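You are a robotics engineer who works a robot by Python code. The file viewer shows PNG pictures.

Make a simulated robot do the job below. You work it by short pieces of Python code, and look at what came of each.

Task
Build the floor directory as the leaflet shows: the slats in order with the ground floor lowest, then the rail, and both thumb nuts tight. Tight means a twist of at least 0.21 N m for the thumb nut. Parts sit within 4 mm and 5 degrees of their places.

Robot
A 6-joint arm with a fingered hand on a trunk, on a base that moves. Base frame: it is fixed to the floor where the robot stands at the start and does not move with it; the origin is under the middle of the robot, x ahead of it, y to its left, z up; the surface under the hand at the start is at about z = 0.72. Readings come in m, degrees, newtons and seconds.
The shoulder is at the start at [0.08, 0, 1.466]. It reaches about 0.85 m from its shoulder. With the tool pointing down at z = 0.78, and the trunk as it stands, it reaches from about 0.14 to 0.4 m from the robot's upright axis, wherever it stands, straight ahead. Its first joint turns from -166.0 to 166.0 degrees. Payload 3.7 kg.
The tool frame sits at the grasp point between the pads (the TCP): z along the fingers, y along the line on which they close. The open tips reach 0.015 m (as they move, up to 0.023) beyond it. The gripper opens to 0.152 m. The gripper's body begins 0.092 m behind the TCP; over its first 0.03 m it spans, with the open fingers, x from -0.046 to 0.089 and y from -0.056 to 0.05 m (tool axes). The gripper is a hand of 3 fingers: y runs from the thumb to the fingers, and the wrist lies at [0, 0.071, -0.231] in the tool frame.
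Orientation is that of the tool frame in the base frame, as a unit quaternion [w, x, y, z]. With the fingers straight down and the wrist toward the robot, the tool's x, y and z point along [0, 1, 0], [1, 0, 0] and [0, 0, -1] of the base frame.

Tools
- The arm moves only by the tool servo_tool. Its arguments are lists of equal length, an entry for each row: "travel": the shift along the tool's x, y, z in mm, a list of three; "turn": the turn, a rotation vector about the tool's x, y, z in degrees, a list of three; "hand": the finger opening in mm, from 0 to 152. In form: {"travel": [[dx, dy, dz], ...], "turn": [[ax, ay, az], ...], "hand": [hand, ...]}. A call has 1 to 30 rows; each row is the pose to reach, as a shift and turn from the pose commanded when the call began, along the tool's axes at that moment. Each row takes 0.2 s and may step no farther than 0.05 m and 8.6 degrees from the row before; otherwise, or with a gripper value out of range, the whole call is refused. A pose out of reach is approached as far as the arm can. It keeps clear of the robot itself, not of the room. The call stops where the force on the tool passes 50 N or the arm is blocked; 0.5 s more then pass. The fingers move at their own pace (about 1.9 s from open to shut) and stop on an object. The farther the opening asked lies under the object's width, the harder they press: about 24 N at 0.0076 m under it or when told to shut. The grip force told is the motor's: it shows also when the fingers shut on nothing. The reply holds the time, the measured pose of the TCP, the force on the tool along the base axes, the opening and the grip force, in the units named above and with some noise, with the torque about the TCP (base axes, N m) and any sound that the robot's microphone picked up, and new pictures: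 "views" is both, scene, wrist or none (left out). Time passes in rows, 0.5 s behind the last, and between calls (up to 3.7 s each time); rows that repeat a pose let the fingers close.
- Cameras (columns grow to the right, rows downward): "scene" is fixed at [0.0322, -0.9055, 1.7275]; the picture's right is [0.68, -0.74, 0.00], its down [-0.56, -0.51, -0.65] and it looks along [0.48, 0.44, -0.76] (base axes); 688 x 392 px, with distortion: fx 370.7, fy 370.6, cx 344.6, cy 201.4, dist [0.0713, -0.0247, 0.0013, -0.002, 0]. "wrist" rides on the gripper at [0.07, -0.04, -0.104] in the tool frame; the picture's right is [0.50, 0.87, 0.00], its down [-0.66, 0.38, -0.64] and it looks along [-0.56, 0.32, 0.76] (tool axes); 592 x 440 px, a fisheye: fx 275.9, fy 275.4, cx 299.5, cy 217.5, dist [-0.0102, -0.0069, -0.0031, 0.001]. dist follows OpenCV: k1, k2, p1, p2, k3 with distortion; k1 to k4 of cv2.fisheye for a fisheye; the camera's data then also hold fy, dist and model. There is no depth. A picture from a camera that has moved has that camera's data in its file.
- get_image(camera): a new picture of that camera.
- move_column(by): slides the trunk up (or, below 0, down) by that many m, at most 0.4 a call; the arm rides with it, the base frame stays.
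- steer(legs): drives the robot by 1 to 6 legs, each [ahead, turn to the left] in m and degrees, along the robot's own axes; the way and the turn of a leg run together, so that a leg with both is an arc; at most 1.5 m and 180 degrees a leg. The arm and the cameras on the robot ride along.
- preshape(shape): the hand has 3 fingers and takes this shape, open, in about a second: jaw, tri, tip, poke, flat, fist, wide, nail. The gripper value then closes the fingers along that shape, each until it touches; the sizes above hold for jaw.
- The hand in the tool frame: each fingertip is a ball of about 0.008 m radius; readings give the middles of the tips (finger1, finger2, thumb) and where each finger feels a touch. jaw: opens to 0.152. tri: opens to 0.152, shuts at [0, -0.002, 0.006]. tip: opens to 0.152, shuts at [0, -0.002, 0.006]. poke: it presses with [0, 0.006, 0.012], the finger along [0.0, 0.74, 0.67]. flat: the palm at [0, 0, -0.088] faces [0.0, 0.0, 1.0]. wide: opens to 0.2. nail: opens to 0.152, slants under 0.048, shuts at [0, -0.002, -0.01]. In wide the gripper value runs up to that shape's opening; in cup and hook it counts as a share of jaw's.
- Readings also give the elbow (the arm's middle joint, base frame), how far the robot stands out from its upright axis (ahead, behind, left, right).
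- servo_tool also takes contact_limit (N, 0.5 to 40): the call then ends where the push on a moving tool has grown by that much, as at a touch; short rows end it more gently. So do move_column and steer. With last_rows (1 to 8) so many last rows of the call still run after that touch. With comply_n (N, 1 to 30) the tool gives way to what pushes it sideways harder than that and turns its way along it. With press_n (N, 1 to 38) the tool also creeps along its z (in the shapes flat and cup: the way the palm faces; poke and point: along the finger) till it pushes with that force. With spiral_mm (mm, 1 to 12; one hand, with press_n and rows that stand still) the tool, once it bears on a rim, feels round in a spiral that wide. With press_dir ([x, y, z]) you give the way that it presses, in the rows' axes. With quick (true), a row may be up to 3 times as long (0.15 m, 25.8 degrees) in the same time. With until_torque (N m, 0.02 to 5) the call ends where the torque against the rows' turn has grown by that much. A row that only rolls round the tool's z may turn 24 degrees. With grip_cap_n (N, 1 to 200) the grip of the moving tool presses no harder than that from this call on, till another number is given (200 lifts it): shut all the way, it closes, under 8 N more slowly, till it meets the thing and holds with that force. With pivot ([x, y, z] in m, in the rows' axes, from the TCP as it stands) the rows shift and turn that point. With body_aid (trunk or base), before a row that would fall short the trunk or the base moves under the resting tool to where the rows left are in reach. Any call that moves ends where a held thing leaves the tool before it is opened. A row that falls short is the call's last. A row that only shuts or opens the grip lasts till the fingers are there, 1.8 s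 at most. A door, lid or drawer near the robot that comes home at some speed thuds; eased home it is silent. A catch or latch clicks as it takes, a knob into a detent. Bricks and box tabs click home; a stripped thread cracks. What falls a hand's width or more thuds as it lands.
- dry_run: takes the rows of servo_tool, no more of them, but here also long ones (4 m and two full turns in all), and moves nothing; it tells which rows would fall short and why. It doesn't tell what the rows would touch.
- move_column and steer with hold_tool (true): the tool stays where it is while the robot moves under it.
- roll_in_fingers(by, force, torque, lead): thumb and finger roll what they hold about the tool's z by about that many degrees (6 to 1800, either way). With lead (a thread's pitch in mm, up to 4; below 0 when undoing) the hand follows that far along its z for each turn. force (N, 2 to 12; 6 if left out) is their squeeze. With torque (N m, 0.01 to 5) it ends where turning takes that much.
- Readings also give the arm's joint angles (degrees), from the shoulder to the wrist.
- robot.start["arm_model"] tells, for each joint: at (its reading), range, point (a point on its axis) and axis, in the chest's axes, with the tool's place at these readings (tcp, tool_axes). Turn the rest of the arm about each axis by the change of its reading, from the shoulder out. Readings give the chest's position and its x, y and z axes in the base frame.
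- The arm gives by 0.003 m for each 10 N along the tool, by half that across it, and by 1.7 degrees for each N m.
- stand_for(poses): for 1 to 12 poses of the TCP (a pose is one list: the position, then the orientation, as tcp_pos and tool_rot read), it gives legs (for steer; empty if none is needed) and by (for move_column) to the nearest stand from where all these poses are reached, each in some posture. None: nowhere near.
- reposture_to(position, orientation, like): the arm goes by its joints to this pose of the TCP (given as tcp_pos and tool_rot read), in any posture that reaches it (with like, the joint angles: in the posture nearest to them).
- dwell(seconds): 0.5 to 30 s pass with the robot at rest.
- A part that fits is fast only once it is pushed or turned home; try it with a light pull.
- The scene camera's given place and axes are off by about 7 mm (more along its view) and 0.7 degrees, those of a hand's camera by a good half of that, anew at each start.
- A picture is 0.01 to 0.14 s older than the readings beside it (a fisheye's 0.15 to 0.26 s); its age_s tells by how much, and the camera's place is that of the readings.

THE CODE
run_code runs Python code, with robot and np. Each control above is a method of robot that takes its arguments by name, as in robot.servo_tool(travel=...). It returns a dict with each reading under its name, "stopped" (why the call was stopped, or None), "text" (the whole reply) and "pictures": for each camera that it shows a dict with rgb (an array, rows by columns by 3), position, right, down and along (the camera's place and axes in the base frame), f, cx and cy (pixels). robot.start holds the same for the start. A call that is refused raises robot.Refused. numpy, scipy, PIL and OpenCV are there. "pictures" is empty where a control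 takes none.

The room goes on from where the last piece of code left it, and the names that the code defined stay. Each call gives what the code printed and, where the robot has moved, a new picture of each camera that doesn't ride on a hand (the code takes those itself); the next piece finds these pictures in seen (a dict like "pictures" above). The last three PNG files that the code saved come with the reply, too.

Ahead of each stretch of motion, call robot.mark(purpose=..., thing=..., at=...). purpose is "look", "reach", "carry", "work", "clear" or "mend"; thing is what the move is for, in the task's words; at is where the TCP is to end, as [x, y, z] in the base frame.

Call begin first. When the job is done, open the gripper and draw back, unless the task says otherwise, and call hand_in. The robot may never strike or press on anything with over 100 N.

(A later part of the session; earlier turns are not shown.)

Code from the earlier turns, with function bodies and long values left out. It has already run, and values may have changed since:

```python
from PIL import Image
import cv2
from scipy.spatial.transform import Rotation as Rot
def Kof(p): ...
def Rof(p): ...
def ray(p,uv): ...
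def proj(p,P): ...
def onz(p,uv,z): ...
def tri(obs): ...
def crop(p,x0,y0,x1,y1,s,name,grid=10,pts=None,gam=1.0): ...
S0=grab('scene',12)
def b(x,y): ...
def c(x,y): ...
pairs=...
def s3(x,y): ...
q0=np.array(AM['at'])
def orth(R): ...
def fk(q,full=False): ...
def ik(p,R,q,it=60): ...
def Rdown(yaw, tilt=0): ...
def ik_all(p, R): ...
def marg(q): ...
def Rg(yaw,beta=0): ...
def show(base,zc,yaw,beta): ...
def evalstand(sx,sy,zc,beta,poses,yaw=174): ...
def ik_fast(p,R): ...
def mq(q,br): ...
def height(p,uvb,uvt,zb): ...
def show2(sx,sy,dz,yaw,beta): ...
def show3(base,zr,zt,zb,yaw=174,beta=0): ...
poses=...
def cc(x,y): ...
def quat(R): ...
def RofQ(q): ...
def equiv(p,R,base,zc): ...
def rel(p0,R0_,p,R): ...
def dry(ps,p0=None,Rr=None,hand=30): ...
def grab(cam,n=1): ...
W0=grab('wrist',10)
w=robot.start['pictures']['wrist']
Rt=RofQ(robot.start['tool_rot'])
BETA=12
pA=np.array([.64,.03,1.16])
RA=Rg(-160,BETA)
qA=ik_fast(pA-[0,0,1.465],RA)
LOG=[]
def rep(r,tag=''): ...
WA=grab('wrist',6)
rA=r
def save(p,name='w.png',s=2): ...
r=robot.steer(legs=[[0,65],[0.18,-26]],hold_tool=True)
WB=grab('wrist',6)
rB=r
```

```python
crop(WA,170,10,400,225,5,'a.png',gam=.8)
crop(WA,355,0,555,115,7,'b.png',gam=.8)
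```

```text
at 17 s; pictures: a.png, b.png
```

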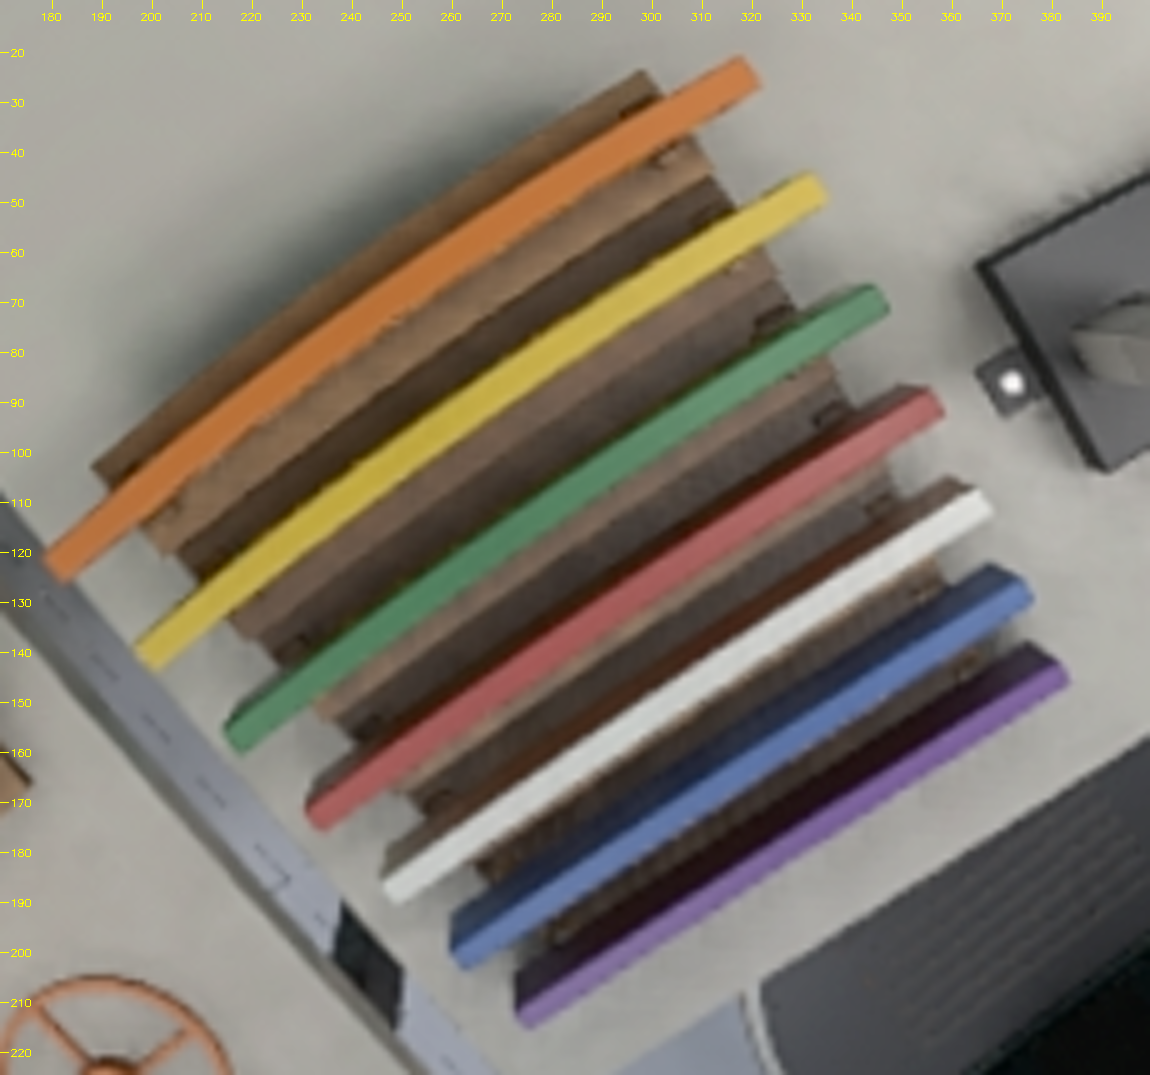

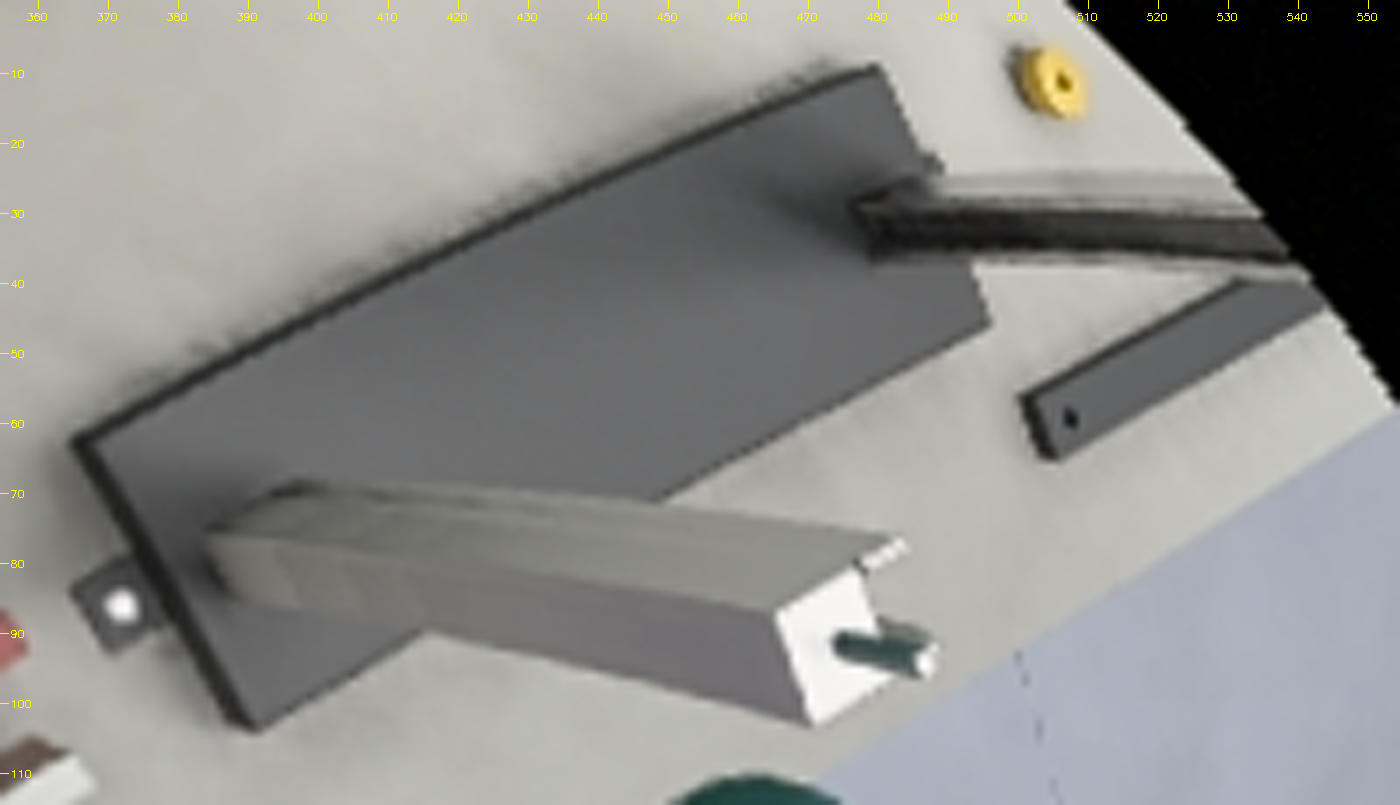

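```python
from scipy.optimize import least_squares
def ca(x,y): return (170+x/5-.5,10+y/5-.5)
def cb(x,y): return (355+x/7-.5,y/7-.5)
NAMES=['purple','blue','white','red','green','yellow','orange']
PAR=dict(rx=.472,ry=.047,rz=.77,ryaw=-6.,dx=.0425,dz=.013,L=.256,t=.010,h=.038,
  fx=.535,fy=-.322,fyaw=-6.,zb=.732,bl=.172,bw=.049,zt=1.0,pin=.118,pmid=.131,pout=.154,pw=.011,gw=.006,sy=.143,sz=1.022,ztab=.72)
for i in range(6): PAR['s%d'%i]=0.;PAR['m%d'%i]=0.
VIEWS={'S0':S0,'W0':W0,'WA':WA}
PRI={}
for i in range(3): PRI['s%d'%i]=(0,.005);PRI['s%d'%(i+3)]=(0,.5);PRI['m%d'%i]=(0,.003);PRI['m%d'%(i+3)]=(0,.3)
PRI['ztab']=(.72,.004)
def addview(n,p,sp=.001,sr=.12):
    VIEWS[n]=p
    if p['model']=='fisheye':
        for i in range(6): PAR[n+'_%d'%i]=0.; PRI[n+'_%d'%i]=(0,sp if i<3 else sr)
for n in('W0','WA'): addview(n,VIEWS[n])
def camv(n,P=None):
    P=P or PAR; p=VIEWS[n] if isinstance(n,str) else n; q={k:p[k] for k in('f','fy','cx','cy','dist','model','rgb')}; R=Rof(p)
    if p['model']=='fisheye':
        d=np.array([P['m%d'%i]+(P.get(n+'_%d'%i,0) if isinstance(n,str) else 0) for i in range(6)])
    else: d=np.array([P['s%d'%i] for i in range(6)])
    q['position']=p['position']+R.T@d[:3]; R=Rot.from_rotvec(np.radians(d[3:])).as_matrix().T@R
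    q['right'],q['down'],q['along']=R; return q
def Rz(a): a=np.radians(a); return np.array([[np.cos(a),-np.sin(a),0],[np.sin(a),np.cos(a),0],[0,0,1]])
def slatc(P,i): return np.array([P['rx'],P['ry'],P['rz']])+Rz(P['ryaw'])@[i*P['dx']+P.get('ox%d'%i,0),P.get('oy%d'%i,0),i*P['dz']]
def slatp(P,i,sx,sy,sz=0): return slatc(P,i)+Rz(P['ryaw']+P.get('oa%d'%i,0))@[sx*P['t']/2,sy*P['L']/2,-sz*P['h']]
def fr(P,x,y,z): return np.array([P['fx'],P['fy'],0])+Rz(P['fyaw'])@[x,y,z]
OBS=[]
def ob(v,uv,f,s=.7): OBS.append((v,np.array(uv,float),f,s))
for k,(a,d) in pairs.items():
    if k=='studL': ob('S0',(281,132.5),lambda P:fr(P,0,P['sy'],P['sz']),1); ob('W0',d,lambda P:fr(P,0,P['sy'],P['sz']),1); continue
    i=[n[:2] for n in NAMES].index(k[:2]); sy=1 if k[-1]=='+' else -1
    ob('S0',a,lambda P,i=i,sy=sy:slatp(P,i,0,sy)); ob('W0',d,lambda P,i=i,sy=sy:slatp(P,i,0,sy))
for i,(l,r_) in enumerate([((521,1020),(1064,672)),((457,957),(1028,590)),((391,895),(986,501)),((315,820),(938,400)),((233,744),(883,298)),((146,661),(820,186)),((53,572),(752,70))]):
    ob('WA',ca(*l),lambda P,i=i:slatp(P,i,0,1)); ob('WA',ca(*r_),lambda P,i=i:slatp(P,i,0,-1))
for i,uv in [(0,(367,72)),(1,(461,142)),(2,(552,213)),(3,(643,290)),(4,(734,365)),(5,(820,437))]: ob('W0',c(*uv),lambda P,i=i:slatp(P,i,0,1,1),1)
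for i,uv in [(0,(1030,640)),(1,(992,562)),(2,(950,477))]: ob('WA',ca(*uv),lambda P,i=i:slatp(P,i,1,-1,1),1)
for uv,sx,sy in [(b(531,697),-1,1),(b(689,604),1,1),(b(1141,1015),1,-1),(b(977,1137),-1,-1)]: ob('S0',uv,lambda P,sx=sx,sy=sy:fr(P,sx*P['bw'],sy*P['bl'],P['zb']))
for uv,sx,sy in [(cb(258,730),-1,1),(cb(92,444),1,1),(cb(880,68),1,-1),(cb(991,323),-1,-1)]: ob('WA',uv,lambda P,sx=sx,sy=sy:fr(P,sx*P['bw'],sy*P['bl'],P['zb']))
ob('WA',cb(70,437),lambda P:fr(P,P['bw'],P['bl'],P['ztab']));ob('S0',b(977,1153),lambda P:fr(P,-P['bw'],-P['bl'],P['ztab']))
ob('W0',c(95,942),lambda P:fr(P,P['bw'],-P['bl'],P['zb']),1)
ob('WA',cb(776,613),lambda P:fr(P,P['pw'],P['pout'],P['zt']),.5);ob('WA',cb(815,725),lambda P:fr(P,-P['pw'],P['pout'],P['zt']),.5)
ob('WA',cb(855,567),lambda P:fr(P,P['pw'],P['pmid'],P['zt']),.5);ob('WA',cb(903,538),lambda P:fr(P,P['pw'],P['pin'],P['zt']),1)
ob('WA',cb(925,660),lambda P:fr(P,0,P['sy'],P['sz']),.5);ob('WA',cb(843,643),lambda P:fr(P,0,P['sy'],P['zt']),1)
ob('WA',cb(205,533),lambda P:fr(P,P['pw'],P['pout'],P['zb']),1);ob('WA',cb(232,595),lambda P:fr(P,-P['pw'],P['pout'],P['zb']),1)
ob('WA',cb(850,203),lambda P:fr(P,P['pw'],-P['pin'],P['zb']),1);ob('WA',cb(870,262),lambda P:fr(P,-P['pw'],-P['pin'],P['zb']),1)
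ob('S0',(345.8,251.4),lambda P:fr(P,-P['pw'],-P['pout'],P['zb']));ob('S0',(345.4,195.6),lambda P:fr(P,-P['pw'],-P['pout'],P['zt']))
ob('S0',(351.3,191.3),lambda P:fr(P,P['pw'],-P['pout'],P['zt']));ob('S0',(336.3,188.7),lambda P:fr(P,-P['pw'],-P['pin'],P['zt']))
ob('S0',(345.3,185.7),lambda P:fr(P,0,-P['sy'],P['sz']))
ob('S0',b(648,708),lambda P:fr(P,-P['pw'],P['pin'],P['zb']),1)
def solve(resf,free,P=None,show=True,loss='soft_l1'):
    P=P or PAR; x0=np.array([P[k] for k in free])
    sc=np.array([1. if ('yaw' in k or k[:2]=='oa' or (k[-1] in '345' and (k[0] in 'sm' or '_' in k))) else .005 for k in free])
    def F(x):
        Q=dict(P); Q.update(zip(free,x0+x*sc))
        return np.r_[resf(Q),[(Q[k]-PRI[k][0])/PRI[k][1] for k in free if k in PRI]]
    s=least_squares(F,np.zeros(len(free)),loss=loss,f_scale=1.5,diff_step=None,max_nfev=40)
    P.update(zip(free,(x0+s.x*sc).tolist())); sd=np.sqrt(np.diag(np.linalg.pinv(s.jac.T@s.jac)))*sc
    if show: print('rms',np.sqrt(np.mean(s.fun**2)).round(2),len(s.fun),'; '.join('%s %.4f±%.4f'%(k,P[k],d) for k,d in zip(free,sd) if '_' not in k))
    return s
def ptres(Q):
    C={n:camv(n,Q) for n in VIEWS}; return np.concatenate([(proj(C[v],f(Q))[0]-uv)/s for v,uv,f,s in OBS])
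s=solve(ptres,[k for k in PAR if k not in('t','gw')])
```

```text
rms 0.6 173 rx 0.4759±0.0013; ry 0.0493±0.0013; rz 0.7817±0.0046; ryaw -6.4081±0.2726; dx 0.0421±0.0003; dz 0.0123±0.0003; L 0.2590±0.0017; h 0.0374±0.0016; fx 0.5344±0.0022; fy -0.3221±0.0027; fyaw -6.4426±0.2961; zb 0.7513±0.0044; bl 0.1694±0.0011; bw 0.0485±0.0007; zt 1.0099±0.0036; pin 0.1223±0.0015; pmid 0.1354±0.0015; pout 0.1559±0.0012; pw 0.0105±0.0003; sy 0.1438±0.0014; sz 1.0311±0.0036; ztab 0.7301±0.0054; s0 0.0010±0.0043; m0 -0.0003±0.0017; s1 0.0076±0.0057; m1 -0.0026±0.0024; s2 -0.0001±0.0047; m2 0.0003±0.0025; s3 0.6330±0.2193; m3 -0.1844±0.1510; s4 0.0989±0.1662; m4 -0.1242±0.1875; s5 0.4844±0.2841; m5 -0.2856±0.2516
at 17 s; pictures: none, as the robot has not moved
```

```python
print(slatc(PAR,4),slatc(PAR,6))
robot.mark(purpose='reach',thing='green ground floor slat',at=[0.64,0.03,0.92])
r=rep(robot.move_column(by=-0.24),'col'); print(r['chest position'])
WC=grab('wrist',6); rC=r; print(WC['position'],Rof(WC)); save(WC)
```

```text
[0.6431 0.0306 0.831 ] [0.7267 0.0212 0.8557]
col | stop: None | t 20.4 tcp [0.6395, 0.0301, 0.9207] q [0.06, 0.813, -0.572, 0.087] F [-0.5, -0.8, 1.2] M [0.01, -0.01, 0.0] w 0.1521 g 0.1 J [58.2, 33.6, 0.0, 108.5, 17.1, -102.8, 145.8]
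[0.111, 0.1397, 1.2268]
[ 0.6942 -0.0001  1.037 ] [[-0.6499 -0.7531  0.1026]
 [-0.6266  0.6072  0.4886]
 [-0.4302  0.2532 -0.8665]]
at 20 s; pictures: scene, w.png
```

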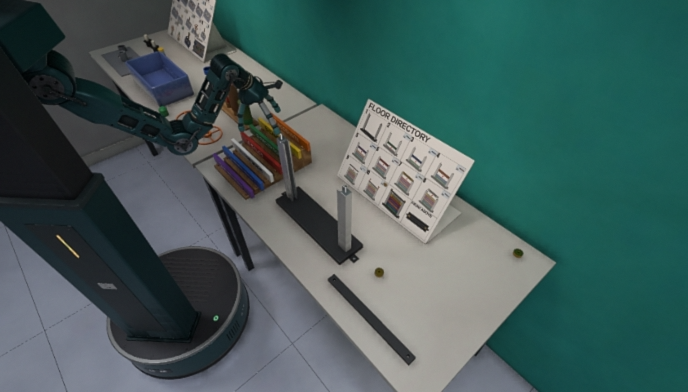

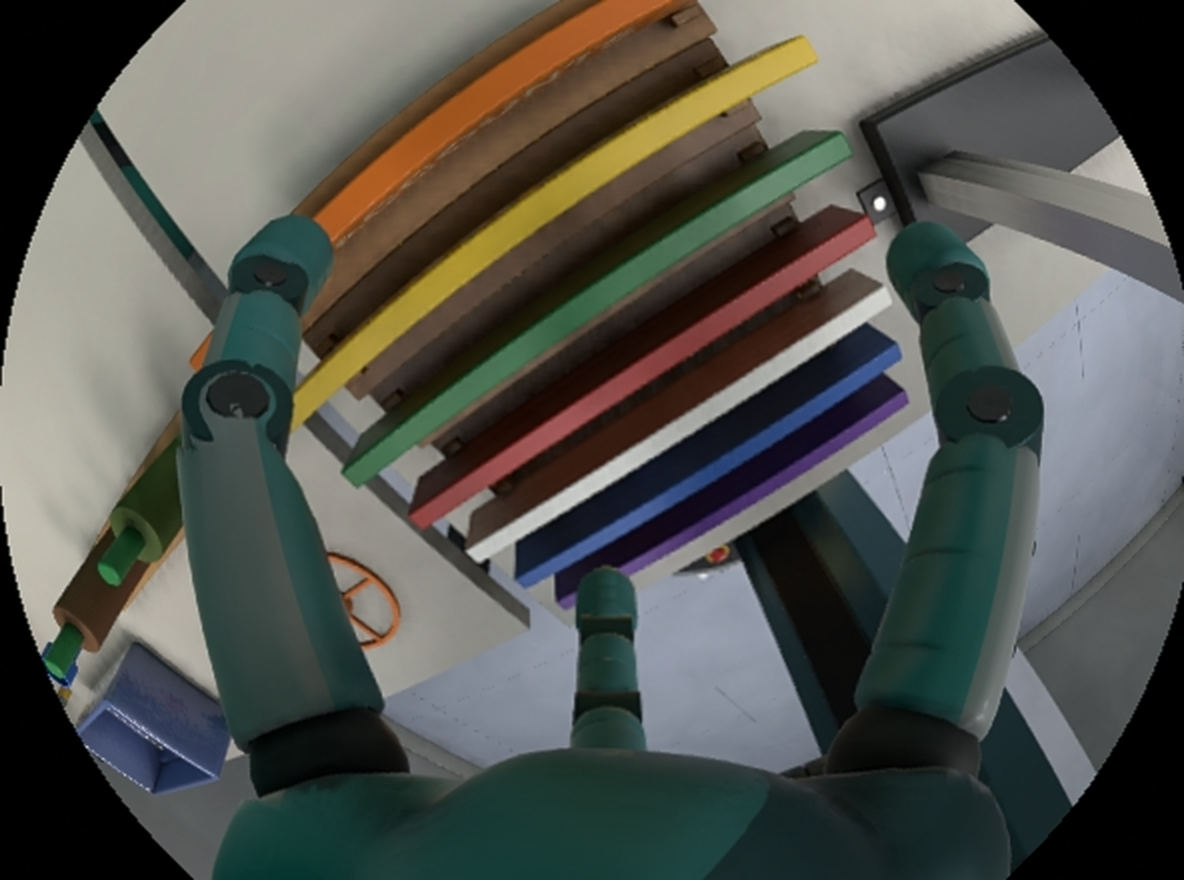

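```python
from scipy.ndimage import map_coordinates
def mkmask(polys,s=2):
    m=np.zeros((440,592),np.uint8); cv2.circle(m,(298,218),288,1,-1); m[:2]=0; m[-2:]=0
    for q in polys: cv2.fillPoly(m,[np.int32(np.array(q)/s)],0)
    return m
MOPEN=mkmask([[(300,205),(342,240),(335,290),(310,320),(305,440),(395,705),(420,770),(520,735),(565,735),(568,575),(605,558),(642,575),(655,735),(820,760),(850,690),(910,500),(925,380),(880,270),(890,225),(935,212),(995,260),(1050,380),(1050,460),(1000,880),(210,880),(230,740),(172,470),(172,380),(222,270),(250,225)]])
def frameboxes(P):
    R=Rz(P['fyaw']); B={}
    def bx(n,x0,x1,y0,y1,z0,z1): B[n]=(fr(P,(x0+x1)/2,(y0+y1)/2,(z0+z1)/2),R,np.abs([x1-x0,y1-y0,z1-z0])/2)
    bx('base',-P['bw'],P['bw'],-P['bl'],P['bl'],P['ztab'],P['zb'])
    for s,n in((1,'L'),(-1,'R')):
        bx('post'+n,-P['pw'],P['pw'],s*P['pmid'],s*P['pout'],P['zb'],P['zt'])
        bx('wallB'+n,P['gw'],P['pw'],s*P['pin'],s*P['pmid'],P['zb'],P['zt']+P['dzw'])
        bx('wallF'+n,-P['pw'],-P['gw'],s*P['pin'],s*P['pmid'],P['zb'],P['zt']+P['dzw'])
        bx('stud'+n,-.003,.003,s*P['sy']-.003,s*P['sy']+.003,P['zt'],P['sz'])
    return B
PAR['dzw']=0.
INRACK={}; MASK={}; EXTRA={}
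def boxes(P,v):
    B=frameboxes(P)
    for i in INRACK.get(v,[]):
        B['slat%d'%i]=(slatc(P,i)-[0,0,P['h']/2],Rz(P['ryaw']+P.get('oa%d'%i,0)),np.array([P['t'],P['L'],P['h']])/2)
    for i in range(7):
        top=P['rz']+i*P['dz']-P['h']+.004; c_=slatc(P,i); 
        B['step%d'%i]=(np.array([c_[0],c_[1],(top+P['ztab'])/2]),Rz(P['ryaw']),np.array([P['dx']/2,.108,(top-P['ztab'])/2]))
    if v in EXTRA: B.update(EXTRA[v](P,v))
    return B
EDG=[(ax,s1,s2) for ax in range(3) for s1 in(-1,1) for s2 in(-1,1)]
def blocked(o,X,B,skip):
    d=X-o; hit=np.zeros(len(X),bool)
    for n,(c_,R,h) in B.items():
        hh=h-0.0002 if n==skip else h+0.0002
        oo=R.T@(o-c_); dd=d@R; dd=np.where(np.abs(dd)<1e-12,1e-12,dd)
        t1=(-hh-oo)/dd; t2=(hh-oo)/dd; tn=np.minimum(t1,t2).max(1); tf=np.maximum(t1,t2).min(1)
        hit|=(tn<tf)&(tn<1-0.0012/np.linalg.norm(d,axis=1))&(tf>0)
    return hit
def useedge(n,ax,s1,s2):
    if n[:4] in('step','stud'): return False
    if n[:4]=='post' and ax==2 and s1!=0 and (s2==(-1 if n[-1]=='L' else 1)): return False
    if n[:4]=='wall' and (ax!=2 or s2==(1 if n[-1]=='L' else -1)): return False
    return True
def samples(v,P,step=3,only=None):
    C=camv(v,P); B=boxes(P,v); out=[]; H,W=C['rgb'].shape[:2]
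    for n,(c_,R,h) in B.items():
        if only and not only(n): continue
        for ax,s1,s2 in EDG:
            if not useedge(n,ax,s1,s2): continue
            o=[a for a in range(3) if a!=ax]
            t=np.linspace(-1,1,400); loc=np.zeros((400,3)); loc[:,ax]=t; loc[:,o[0]]=s1; loc[:,o[1]]=s2
            X=c_+(loc*h)@R.T; uv=proj(C,X); sl=np.r_[0,np.cumsum(np.linalg.norm(np.diff(uv,axis=0),axis=1))]
            if sl[-1]<3 or not np.isfinite(sl[-1]): continue
            ss=np.linspace(1.5,sl[-1]-1.5,max(1,int((sl[-1]-3)/(step if sl[-1]>20 else 1.5))+1)) if sl[-1]>4.5 else [sl[-1]/2]
            idx=np.clip(np.searchsorted(sl,ss),1,398); X=X[idx]; tg=uv[idx+1]-uv[idx-1]; uv=uv[idx]; loc=loc[idx]
            tg/=np.linalg.norm(tg,axis=1)[:,None]+1e-12
            ok=(uv[:,0]>3)&(uv[:,0]<W-4)&(uv[:,1]>3)&(uv[:,1]<H-4)&~blocked(C['position'],X,B,n)
            if MASK.get(v) is not None: ok&=MASK[v][np.clip(uv[:,1].round().astype(int),0,H-1),np.clip(uv[:,0].round().astype(int),0,W-1)]>0
            if ok.any(): out.append((n,loc[ok],uv[ok],np.c_[-tg[ok,1],tg[ok,0]],(ax,s1,s2)))
    return out
def measure(v,P,rad=2.,thr=5,only=None):
    im=VIEWS[v]['f32']; M=[]; ts=np.arange(-rad-.75,rad+.76,.25)
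    for n,loc,uv,nr,e in samples(v,P,only=only):
        tg=np.c_[nr[:,1],-nr[:,0]]; prof=0
        for k in(-.8,0,.8):
            q=uv[:,None,:]+ts[None,:,None]*nr[:,None,:]+k*tg[:,None,:]
            prof=prof+np.stack([map_coordinates(im[:,:,ch],[q[...,1],q[...,0]],order=1) for ch in range(3)],-1)/3
        g=np.linalg.norm(prof[:,4:]-prof[:,:-4],axis=2); tt=ts[2:-2]
        pk=(g[:,1:-1]>=g[:,:-2])&(g[:,1:-1]>g[:,2:]); sc=np.where(pk,g[:,1:-1]*np.exp(-.5*(tt[1:-1]/rad)**2*2),0); j=sc.argmax(1)+1; ii=np.arange(len(j))
        a,b_,c_=g[ii,j-1],g[ii,j],g[ii,j+1]; off=tt[j]+.25*.5*(a-c_)/np.minimum(a-2*b_+c_,-1e-6)
        ok=(sc.max(1)>0)&(b_>thr)
        if ok.any(): M.append((n,loc[ok],(uv+off[:,None]*nr)[ok],nr[ok],np.clip(b_[ok]/25,.3,1),e))
    return M
def pack(M):
    names=sorted({m[0] for m in M}); 
    return dict(names=names,bi=np.concatenate([[names.index(m[0])]*len(m[1]) for m in M]),loc=np.vstack([m[1] for m in M]),uv=np.vstack([m[2] for m in M]),nr=np.vstack([m[3] for m in M]),
      w=np.concatenate([m[4]*min(1,np.sqrt(12/len(m[4]))) for m in M]))
def edgeres(Q,MM):
    out=[]
    for v,m in MM.items():
        B=boxes(Q,v); C=camv(v,Q); c_=np.array([B[n][0] for n in m['names']])[m['bi']]; R=np.array([B[n][1] for n in m['names']])[m['bi']]; h=np.array([B[n][2] for n in m['names']])[m['bi']]
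        X=c_+np.einsum('nij,nj->ni',R,m['loc']*h)
        out.append(((proj(C,X)-m['uv'])*m['nr']).sum(1)*m['w']/.4)
    return np.concatenate(out)
def overlay(v,x0,y0,x1,y1,s,name,P=None,gam=.8):
    P=P or PAR; pts=[m[2] for m in samples(v,P,step=4)]; crop(VIEWS[v],x0,y0,x1,y1,s,name,pts=np.vstack(pts),gam=gam,grid=20)
addview('WC',WC); addview('WB',WB)
for v in VIEWS: INRACK[v]=range(7); MASK[v]=MOPEN if v[0]=='W' else None
overlay('WC',130,0,592,320,3,'a.png')
```

```text
at 20 s; pictures: a.png
```

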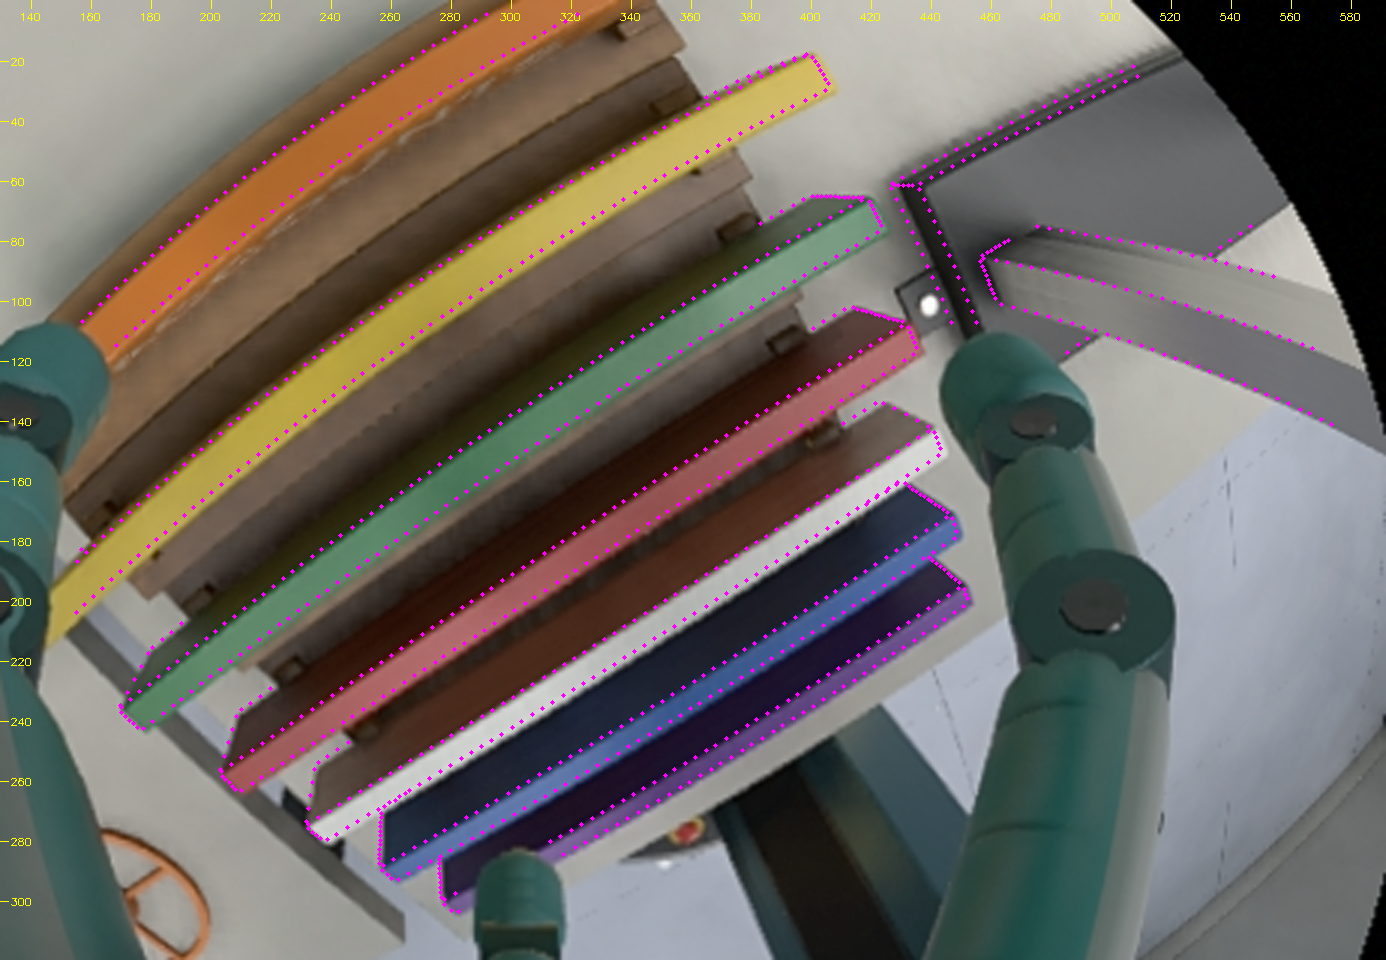

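```python
import time
for i in range(7):
    for k,s_ in(('ox',.0005),('oy',.0007),('oa',.15)): PAR[k+str(i)]=0.;PRI[k+str(i)]=(0,s_)
PRI['dzw']=(0,.002); PRI['gw']=(.006,.001); PRI['ztab']=(.725,.01)
def fitall(views,free,rads=(2.5,1.5,1.2),pts=True):
    for rad in rads:
        MM={v:pack(measure(v,PAR,rad=rad if v[0]!='S' else min(rad,1.2))) for v in views}
        s=solve(lambda Q:np.r_[edgeres(Q,MM),ptres(Q)*.7] if pts else edgeres(Q,MM),free,show=rad==rads[-1])
    return MM
t0=time.time(); MM=fitall(list(VIEWS),list(PAR)); print(time.time()-t0)
for v in VIEWS:
    if v[0]=='W': print(v,[round(PAR[v+'_%d'%i]*(1000 if i<3 else 1),2) for i in range(6)], np.sqrt(np.mean(edgeres(PAR,{v:MM[v]})**2))*.4)
overlay('WC',130,0,592,320,3,'a.png'); overlay('S0',200,100,380,270,7,'b.png'); overlay('WA',355,0,555,115,7,'c.png')
```

```text
rms 0.54 5496 rx 0.4762±0.0009; ry 0.0494±0.0010; rz 0.7877±0.0041; ryaw -6.5419±0.1929; dx 0.0421±0.0002; dz 0.0121±0.0001; L 0.2600±0.0011; t 0.0113±0.0001; h 0.0354±0.0002; fx 0.5345±0.0017; fy -0.3215±0.0022; fyaw -6.4690±0.1858; zb 0.7599±0.0041; bl 0.1694±0.0007; bw 0.0491±0.0002; zt 1.0144±0.0038; pin 0.1206±0.0005; pmid 0.1342±0.0006; pout 0.1554±0.0007; pw 0.0109±0.0001; gw 0.0068±0.0001; sy 0.1424±0.0013; sz 1.0351±0.0040; ztab 0.7397±0.0041; s0 -0.0005±0.0037; m0 -0.0013±0.0010; s1 0.0110±0.0041; m1 -0.0012±0.0022; s2 0.0078±0.0055; m2 -0.0046±0.0032; s3 1.0197±0.0880; m3 -0.2612±0.0824; s4 0.1269±0.1255; m4 -0.0575±0.1209; s5 0.4633±0.1509; m5 -0.1059±0.1631; dzw -0.0000±0.0020; ox0 0.0001±0.0003; oy0 0.0001±0.0003; oa0 -0.0087±0.0704; ox1 -0.0001±0.0003; oy1 -0.0001±0.0003; oa1 -0.0150±0.0679; ox2 0.0000±0.0002; oy2 0.0000±0.0003; oa2 -0.0173±0.0640; ox3 -0.0000±0.0002; oy3 -0.0000±0.0003; oa3 -0.0472±0.0628; ox4 -0.0000±0.0002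; oy4 0.0001±0.0003; oa4 0.0001±0.0615; ox5 0.0000±0.0003; oy5 -0.0000±0.0003; oa5 0.0911±0.0629; ox6 -0.0000±0.0003; oy6 -0.0000±0.0003; oa6 0.0051±0.0668
9.341364860534668
W0 [-0.07, 0.02, -0.24, -0.19, -0.02, 0.05] 0.27155715924177887
WA [-0.29, -0.33, 1.33, 0.11, 0.17, -0.24] 0.20808132928149817
WC [-0.56, -0.61, 0.05, -0.1, -0.02, 0.02] 0.16731372132043326
WB [0.86, 0.85, -1.87, 0.1, -0.12, 0.07] 0.20666212419146832
at 20 s; pictures: a.png, b.png, c.png
```

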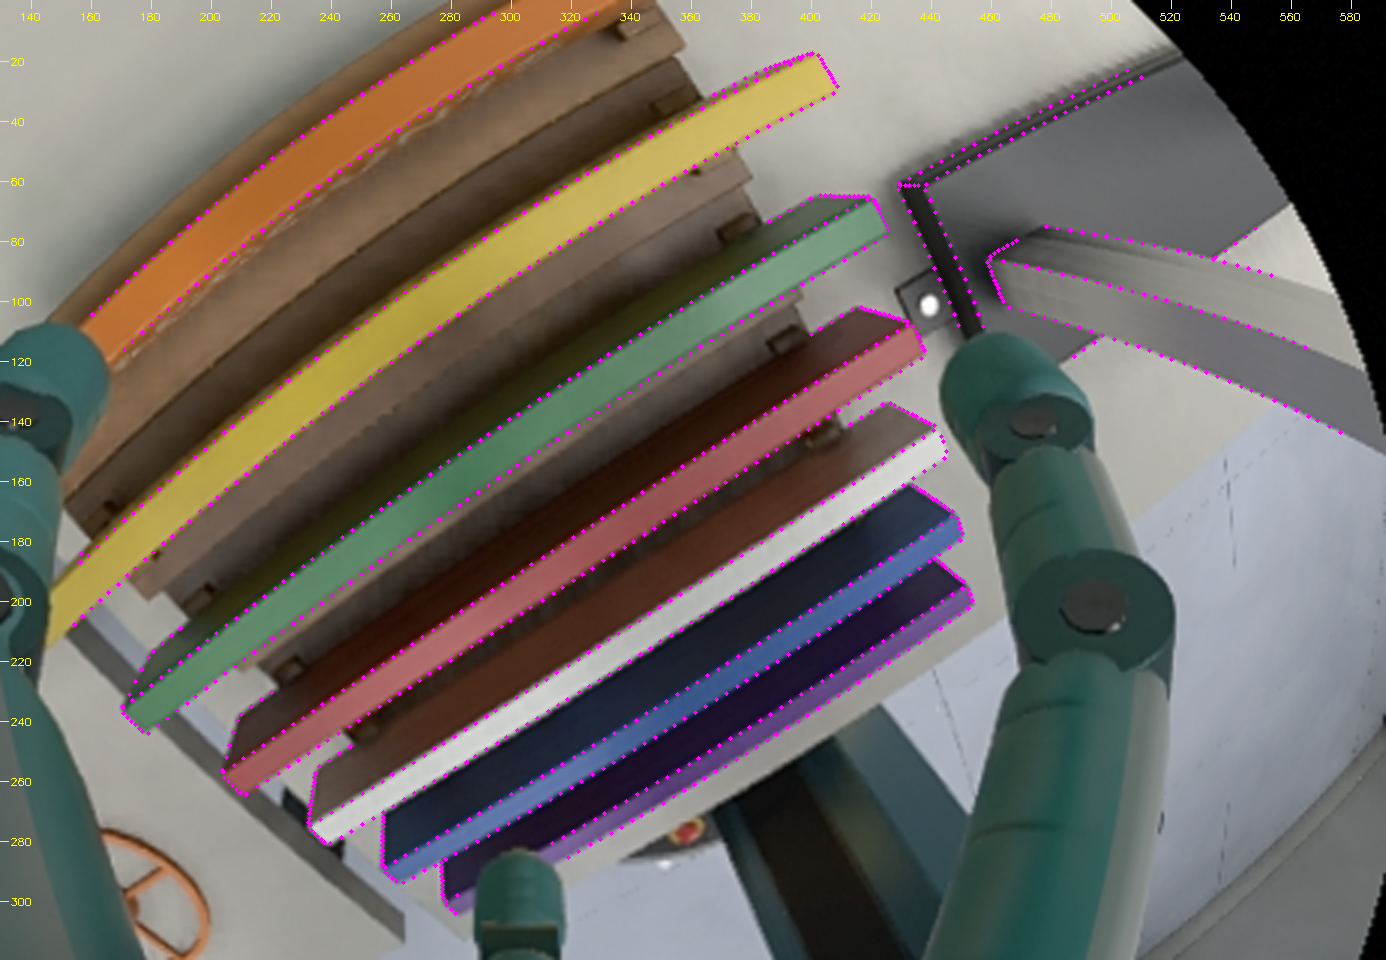

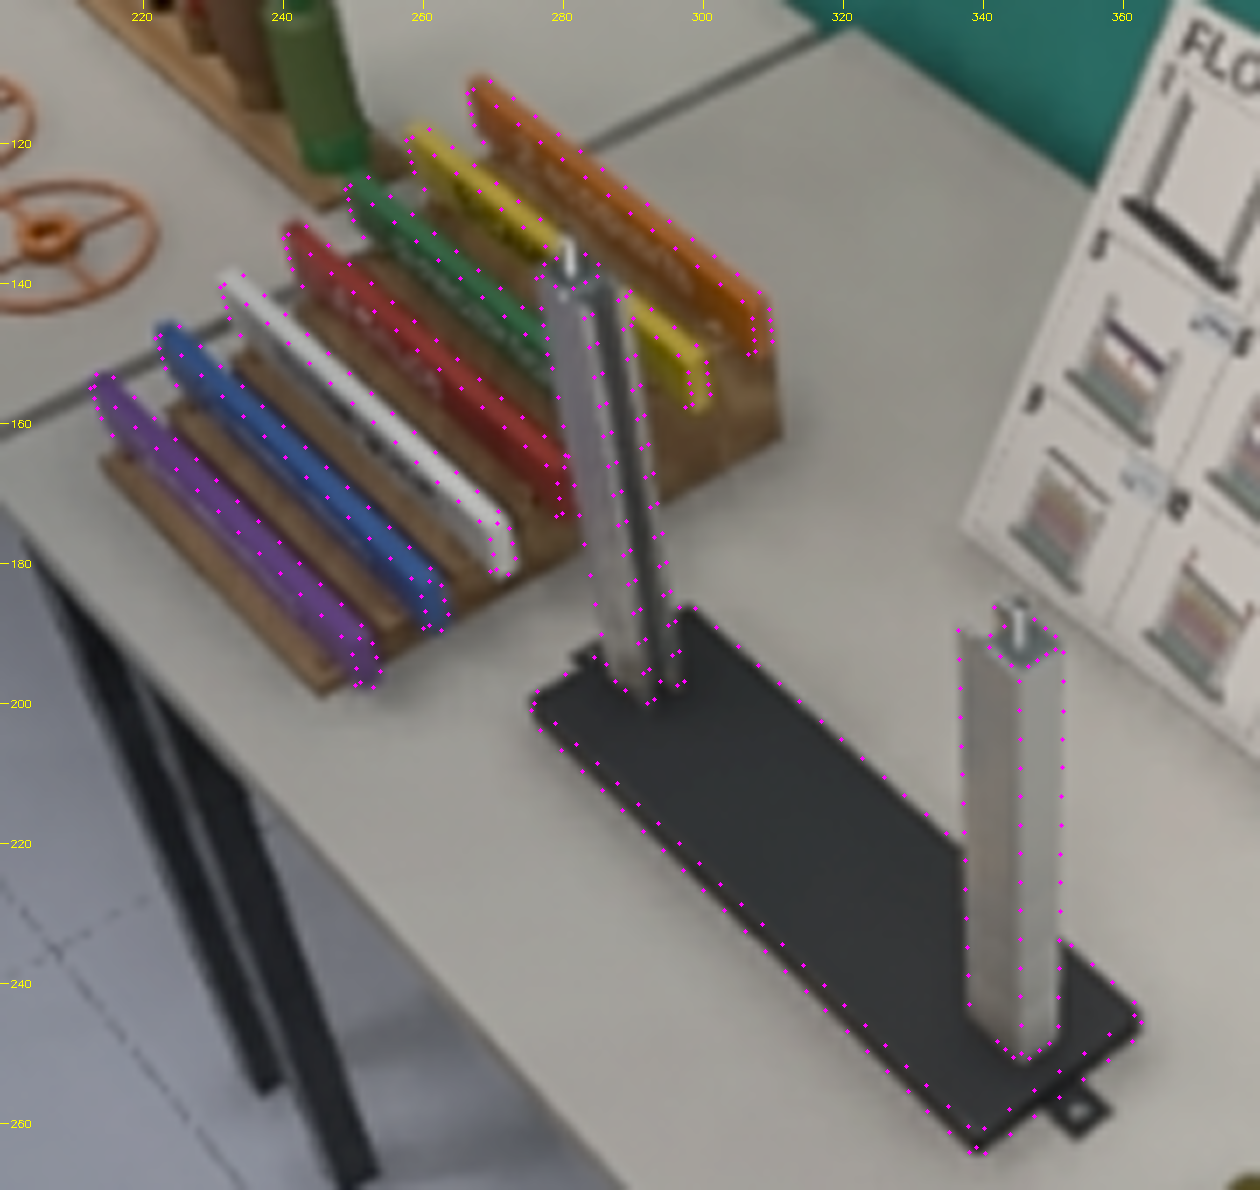

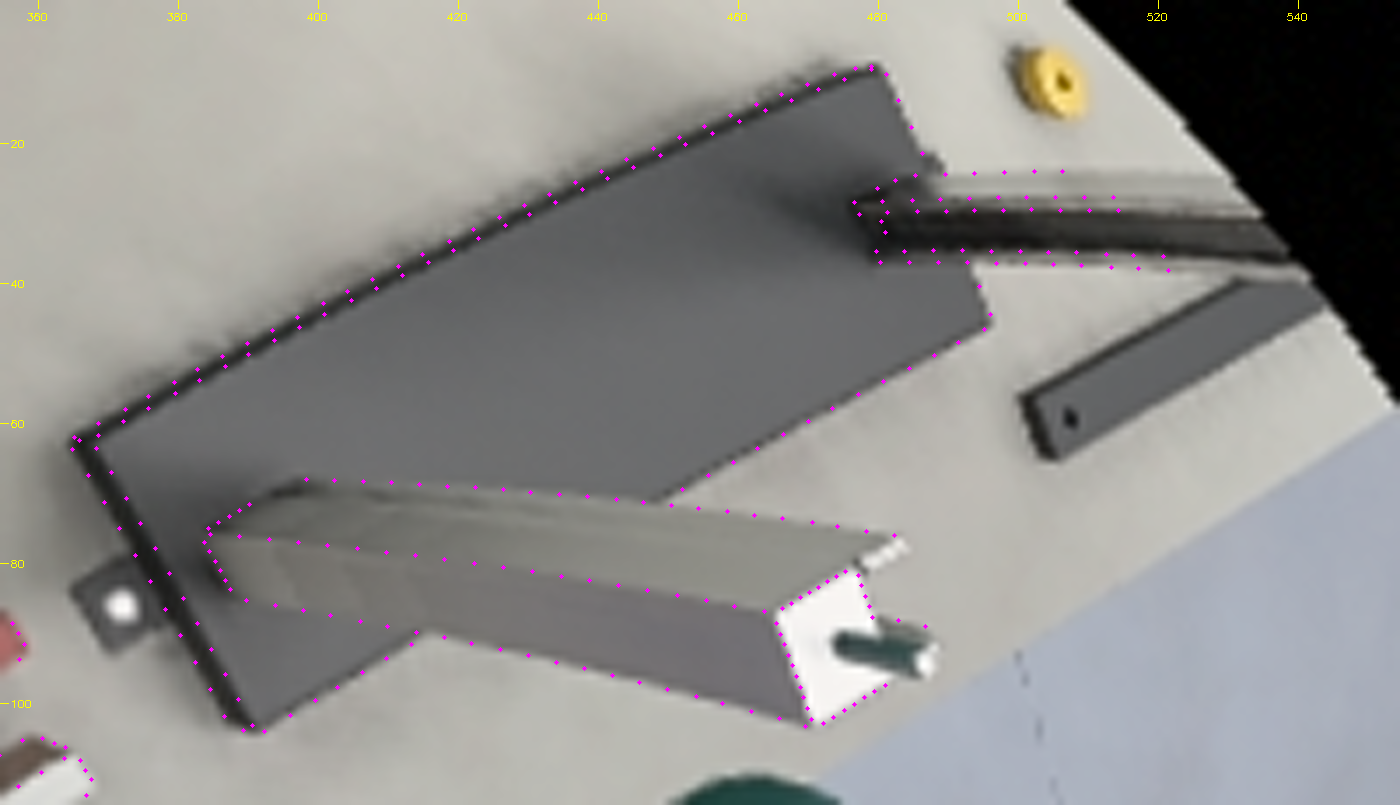

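```python
from scipy.spatial.transform import Slerp
from scipy.interpolate import PchipInterpolator
MR=orth(np.array([[0.5,0.866,0],[-0.6620,0.3822,-0.6447],[-0.5583,0.3224,0.7645]])); MP=np.array([.070,-.0404,-.104])
for W,r_ in((WA,rA),(WB,rB),(WC,rC)):
    Rt=RofQ(r_['tool_rot']); print(Rt.T@(W['position']-r_['tcp_pos']), np.degrees(Rot.from_matrix((Rof(W)@Rt)@MR.T).as_rotvec()))
def vtcp(v,P=None):
    P=P or PAR; p=VIEWS[v]; d=np.array([P.get(v+'_%d'%i,0) for i in range(6)]); R=Rof(p)
    pos=p['position']+R.T@d[:3]; R=Rot.from_rotvec(np.radians(d[3:])).as_matrix().T@R
    Rt=R.T@MR; return pos-Rt@MP,Rt
print(vtcp('WC'),RA)
ST=dict(p=np.array([.640,.030,.9205]),R=RA.copy(),hand=152.)
def path(wps,speed=.035,wspeed=6.,nmin=2,ease=True):
    # wps: list of (p,R,hand); smooth path through them from the commanded pose
    P=np.array([ST['p']]+[w[0] for w in wps],float); Rs=Rot.from_matrix([ST['R']]+[w[1] for w in wps]); Hs=np.array([ST['hand']]+[w[2] for w in wps],float)
    seg=[max(np.linalg.norm(P[i+1]-P[i])/speed,np.degrees((Rs[i].inv()*Rs[i+1]).magnitude())/wspeed,1e-3) for i in range(len(wps))]
    s=np.r_[0,np.cumsum(seg)]; n=max(nmin,int(np.ceil(s[-1]+(1.5 if ease else 0))))
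    u=np.arange(1,n+1)/n
    if ease and n>=3:
        a=min(.5,1.5/n); vm=1/(1-a); u=np.where(u<a,vm*u*u/(2*a),np.where(u>1-a,1-vm*(1-u)**2/(2*a),vm*(u-a/2)))
    ss=np.clip(u*s[-1],0,s[-1]); f=PchipInterpolator(s,P) if len(s)>2 else (lambda x:np.array([np.interp(x,s,P[:,i]) for i in range(3)]).T)
    return list(zip(f(ss),Slerp(s,Rs)(ss).as_matrix(),np.interp(ss,s,Hs)))
def rowsof(rows):
    T=[rel(ST['p'],ST['R'],p,R) for p,R,h in rows]
    return dict(travel=[t[0] for t in T],turn=[t[1] for t in T],hand=[round(float(h),1) for p,R,h in rows])
def check(rows): print('dry:',len(rows),robot.dry_run(**rowsof(rows))['text'].split('\n')[0])
def run(rows,tag='',**kw):
    r=robot.servo_tool(**rowsof(rows),**kw); rep(r,tag)
    if r['stopped'] is None and 'press_n' not in kw and 'comply_n' not in kw: ST.update(p=np.array(rows[-1][0]),R=rows[-1][1],hand=rows[-1][2])
    else: ST.update(p=np.array(r['tcp_pos']),R=RofQ(r['tool_rot']),hand=rows[-1][2]); print(r['text'][:600])
    return r
Rs_=Rg(180+PAR['ryaw'],BETA)
def graspp(i,depth=.011,yc=-.0055): return slatc(PAR,i)-[0,0,depth]-Rs_@[0,yc,.006]
pg=graspp(4); print(pg)
rows=path([(pg+[0,0,.04],Rs_,30)],nmin=9); rows=[(p,R,30) for p,R,h in rows]; check(rows)
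robot.mark(purpose='reach',thing='green ground floor slat',at=pg.tolist())
r=run(rows,'pre'); print(r['fingertips'])
W1=grab('wrist',6); save(W1)
```

```text
[ 0.0715 -0.0415 -0.1045] [ 0.1419 -0.006   0.0325]
[ 0.0703 -0.0405 -0.102 ] [ 0.1699 -0.008   0.0334]
[ 0.0703 -0.0415 -0.1038] [-0.1228  0.035   0.0393]
(array([0.6415, 0.0303, 0.9201]), array([[ 0.3298, -0.9412,  0.0738],
       [-0.9204, -0.338 , -0.1968],
       [ 0.2101, -0.003 , -0.9777]])) [[ 0.3345 -0.9397  0.0711]
 [-0.9192 -0.342  -0.1954]
 [ 0.2079  0.     -0.9781]]
[0.6383 0.0321 0.8309]
dry: 9 every row is in reach
pre | stop: None | t 22.6 tcp [0.6384, 0.033, 0.8708] q [-0.078, -0.659, 0.745, -0.071] F [0.7, -0.9, -0.3] M [-0.02, 0.04, -0.01] w 0.0363 g 0.0 J [52.6, 28.8, 0.0, 104.0, -4.4, -91.4, 166.6]
[[0.0179, 0.0103, 0.0048], [-0.0181, 0.0099, 0.0052], [0.0009, -0.0274, 0.0049]]
at 23 s; pictures: scene, w.png
```

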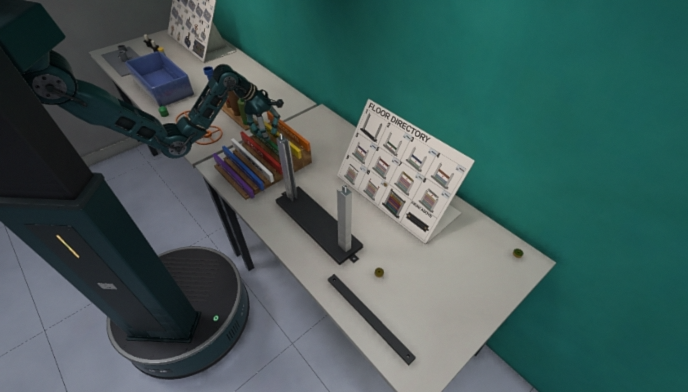

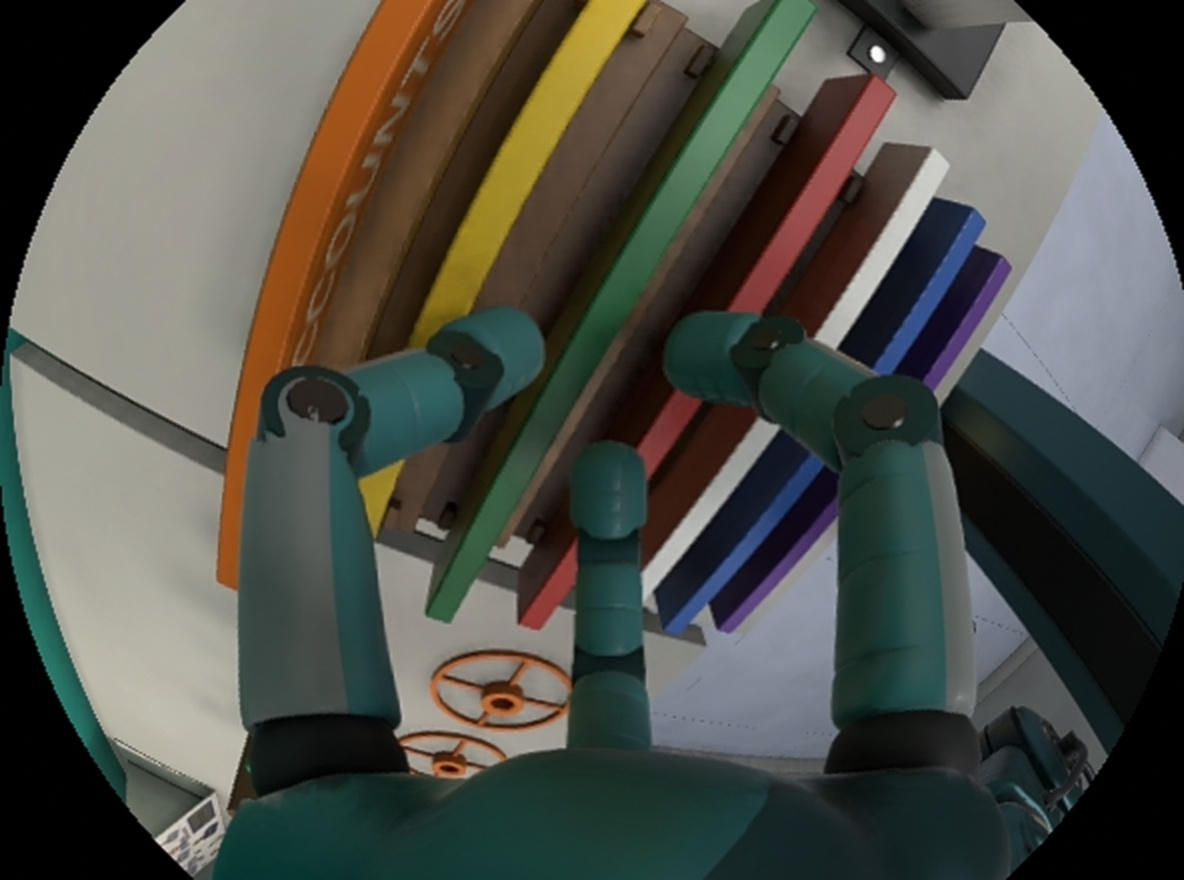

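```python
r=rep(robot.dwell(seconds=.5),'dw'); print(r['fingertips'])
W1=grab('wrist',6); save(W1)
def toolcam(P=None):
    p=dict(W1); p['position']=MP.copy(); p['right'],p['down'],p['along']=MR; return camv(p,P)
TC=toolcam()
def onplane(C,uv,n,d):
    r_=ray(C,uv); n=np.array(n,float); t=(d-C['position']@n)/(r_@n); return C['position']+r_*t[:,None]
print(onplane(TC,np.array([(460,350),(315,405),(330,740),(430,335),(265,400),(520,310)])/2-.25,(1,0,0),.010))
print(proj(TC,r['fingertips'])*2)
```

```text
dw | stop: None | t 23.2 tcp [0.6382, 0.0331, 0.8708] q [-0.078, -0.66, 0.744, -0.071] F [-0.5, 0.1, -0.6] M [-0.05, -0.01, 0.0] w 0.0312 g 0.2 J [52.6, 28.8, 0.0, 104.1, -4.4, -91.4, 166.6]
[[0.02, 0.0107, 0.0062], [-0.0201, 0.0115, 0.0064], [0.0004, -0.0237, 0.0062]]
[[ 0.01   -0.0395 -0.0144]
 [ 0.01   -0.0584 -0.0446]
 [ 0.01   -0.0406 -0.0918]
 [ 0.01   -0.0463 -0.0138]
 [ 0.01   -0.0659 -0.048 ]
 [ 0.01   -0.0296  0.012 ]]
[[683.5131 362.3435]
 [603.5567 465.9545]
 [521.5208 361.1999]]
at 23 s; pictures: scene, w.png
```

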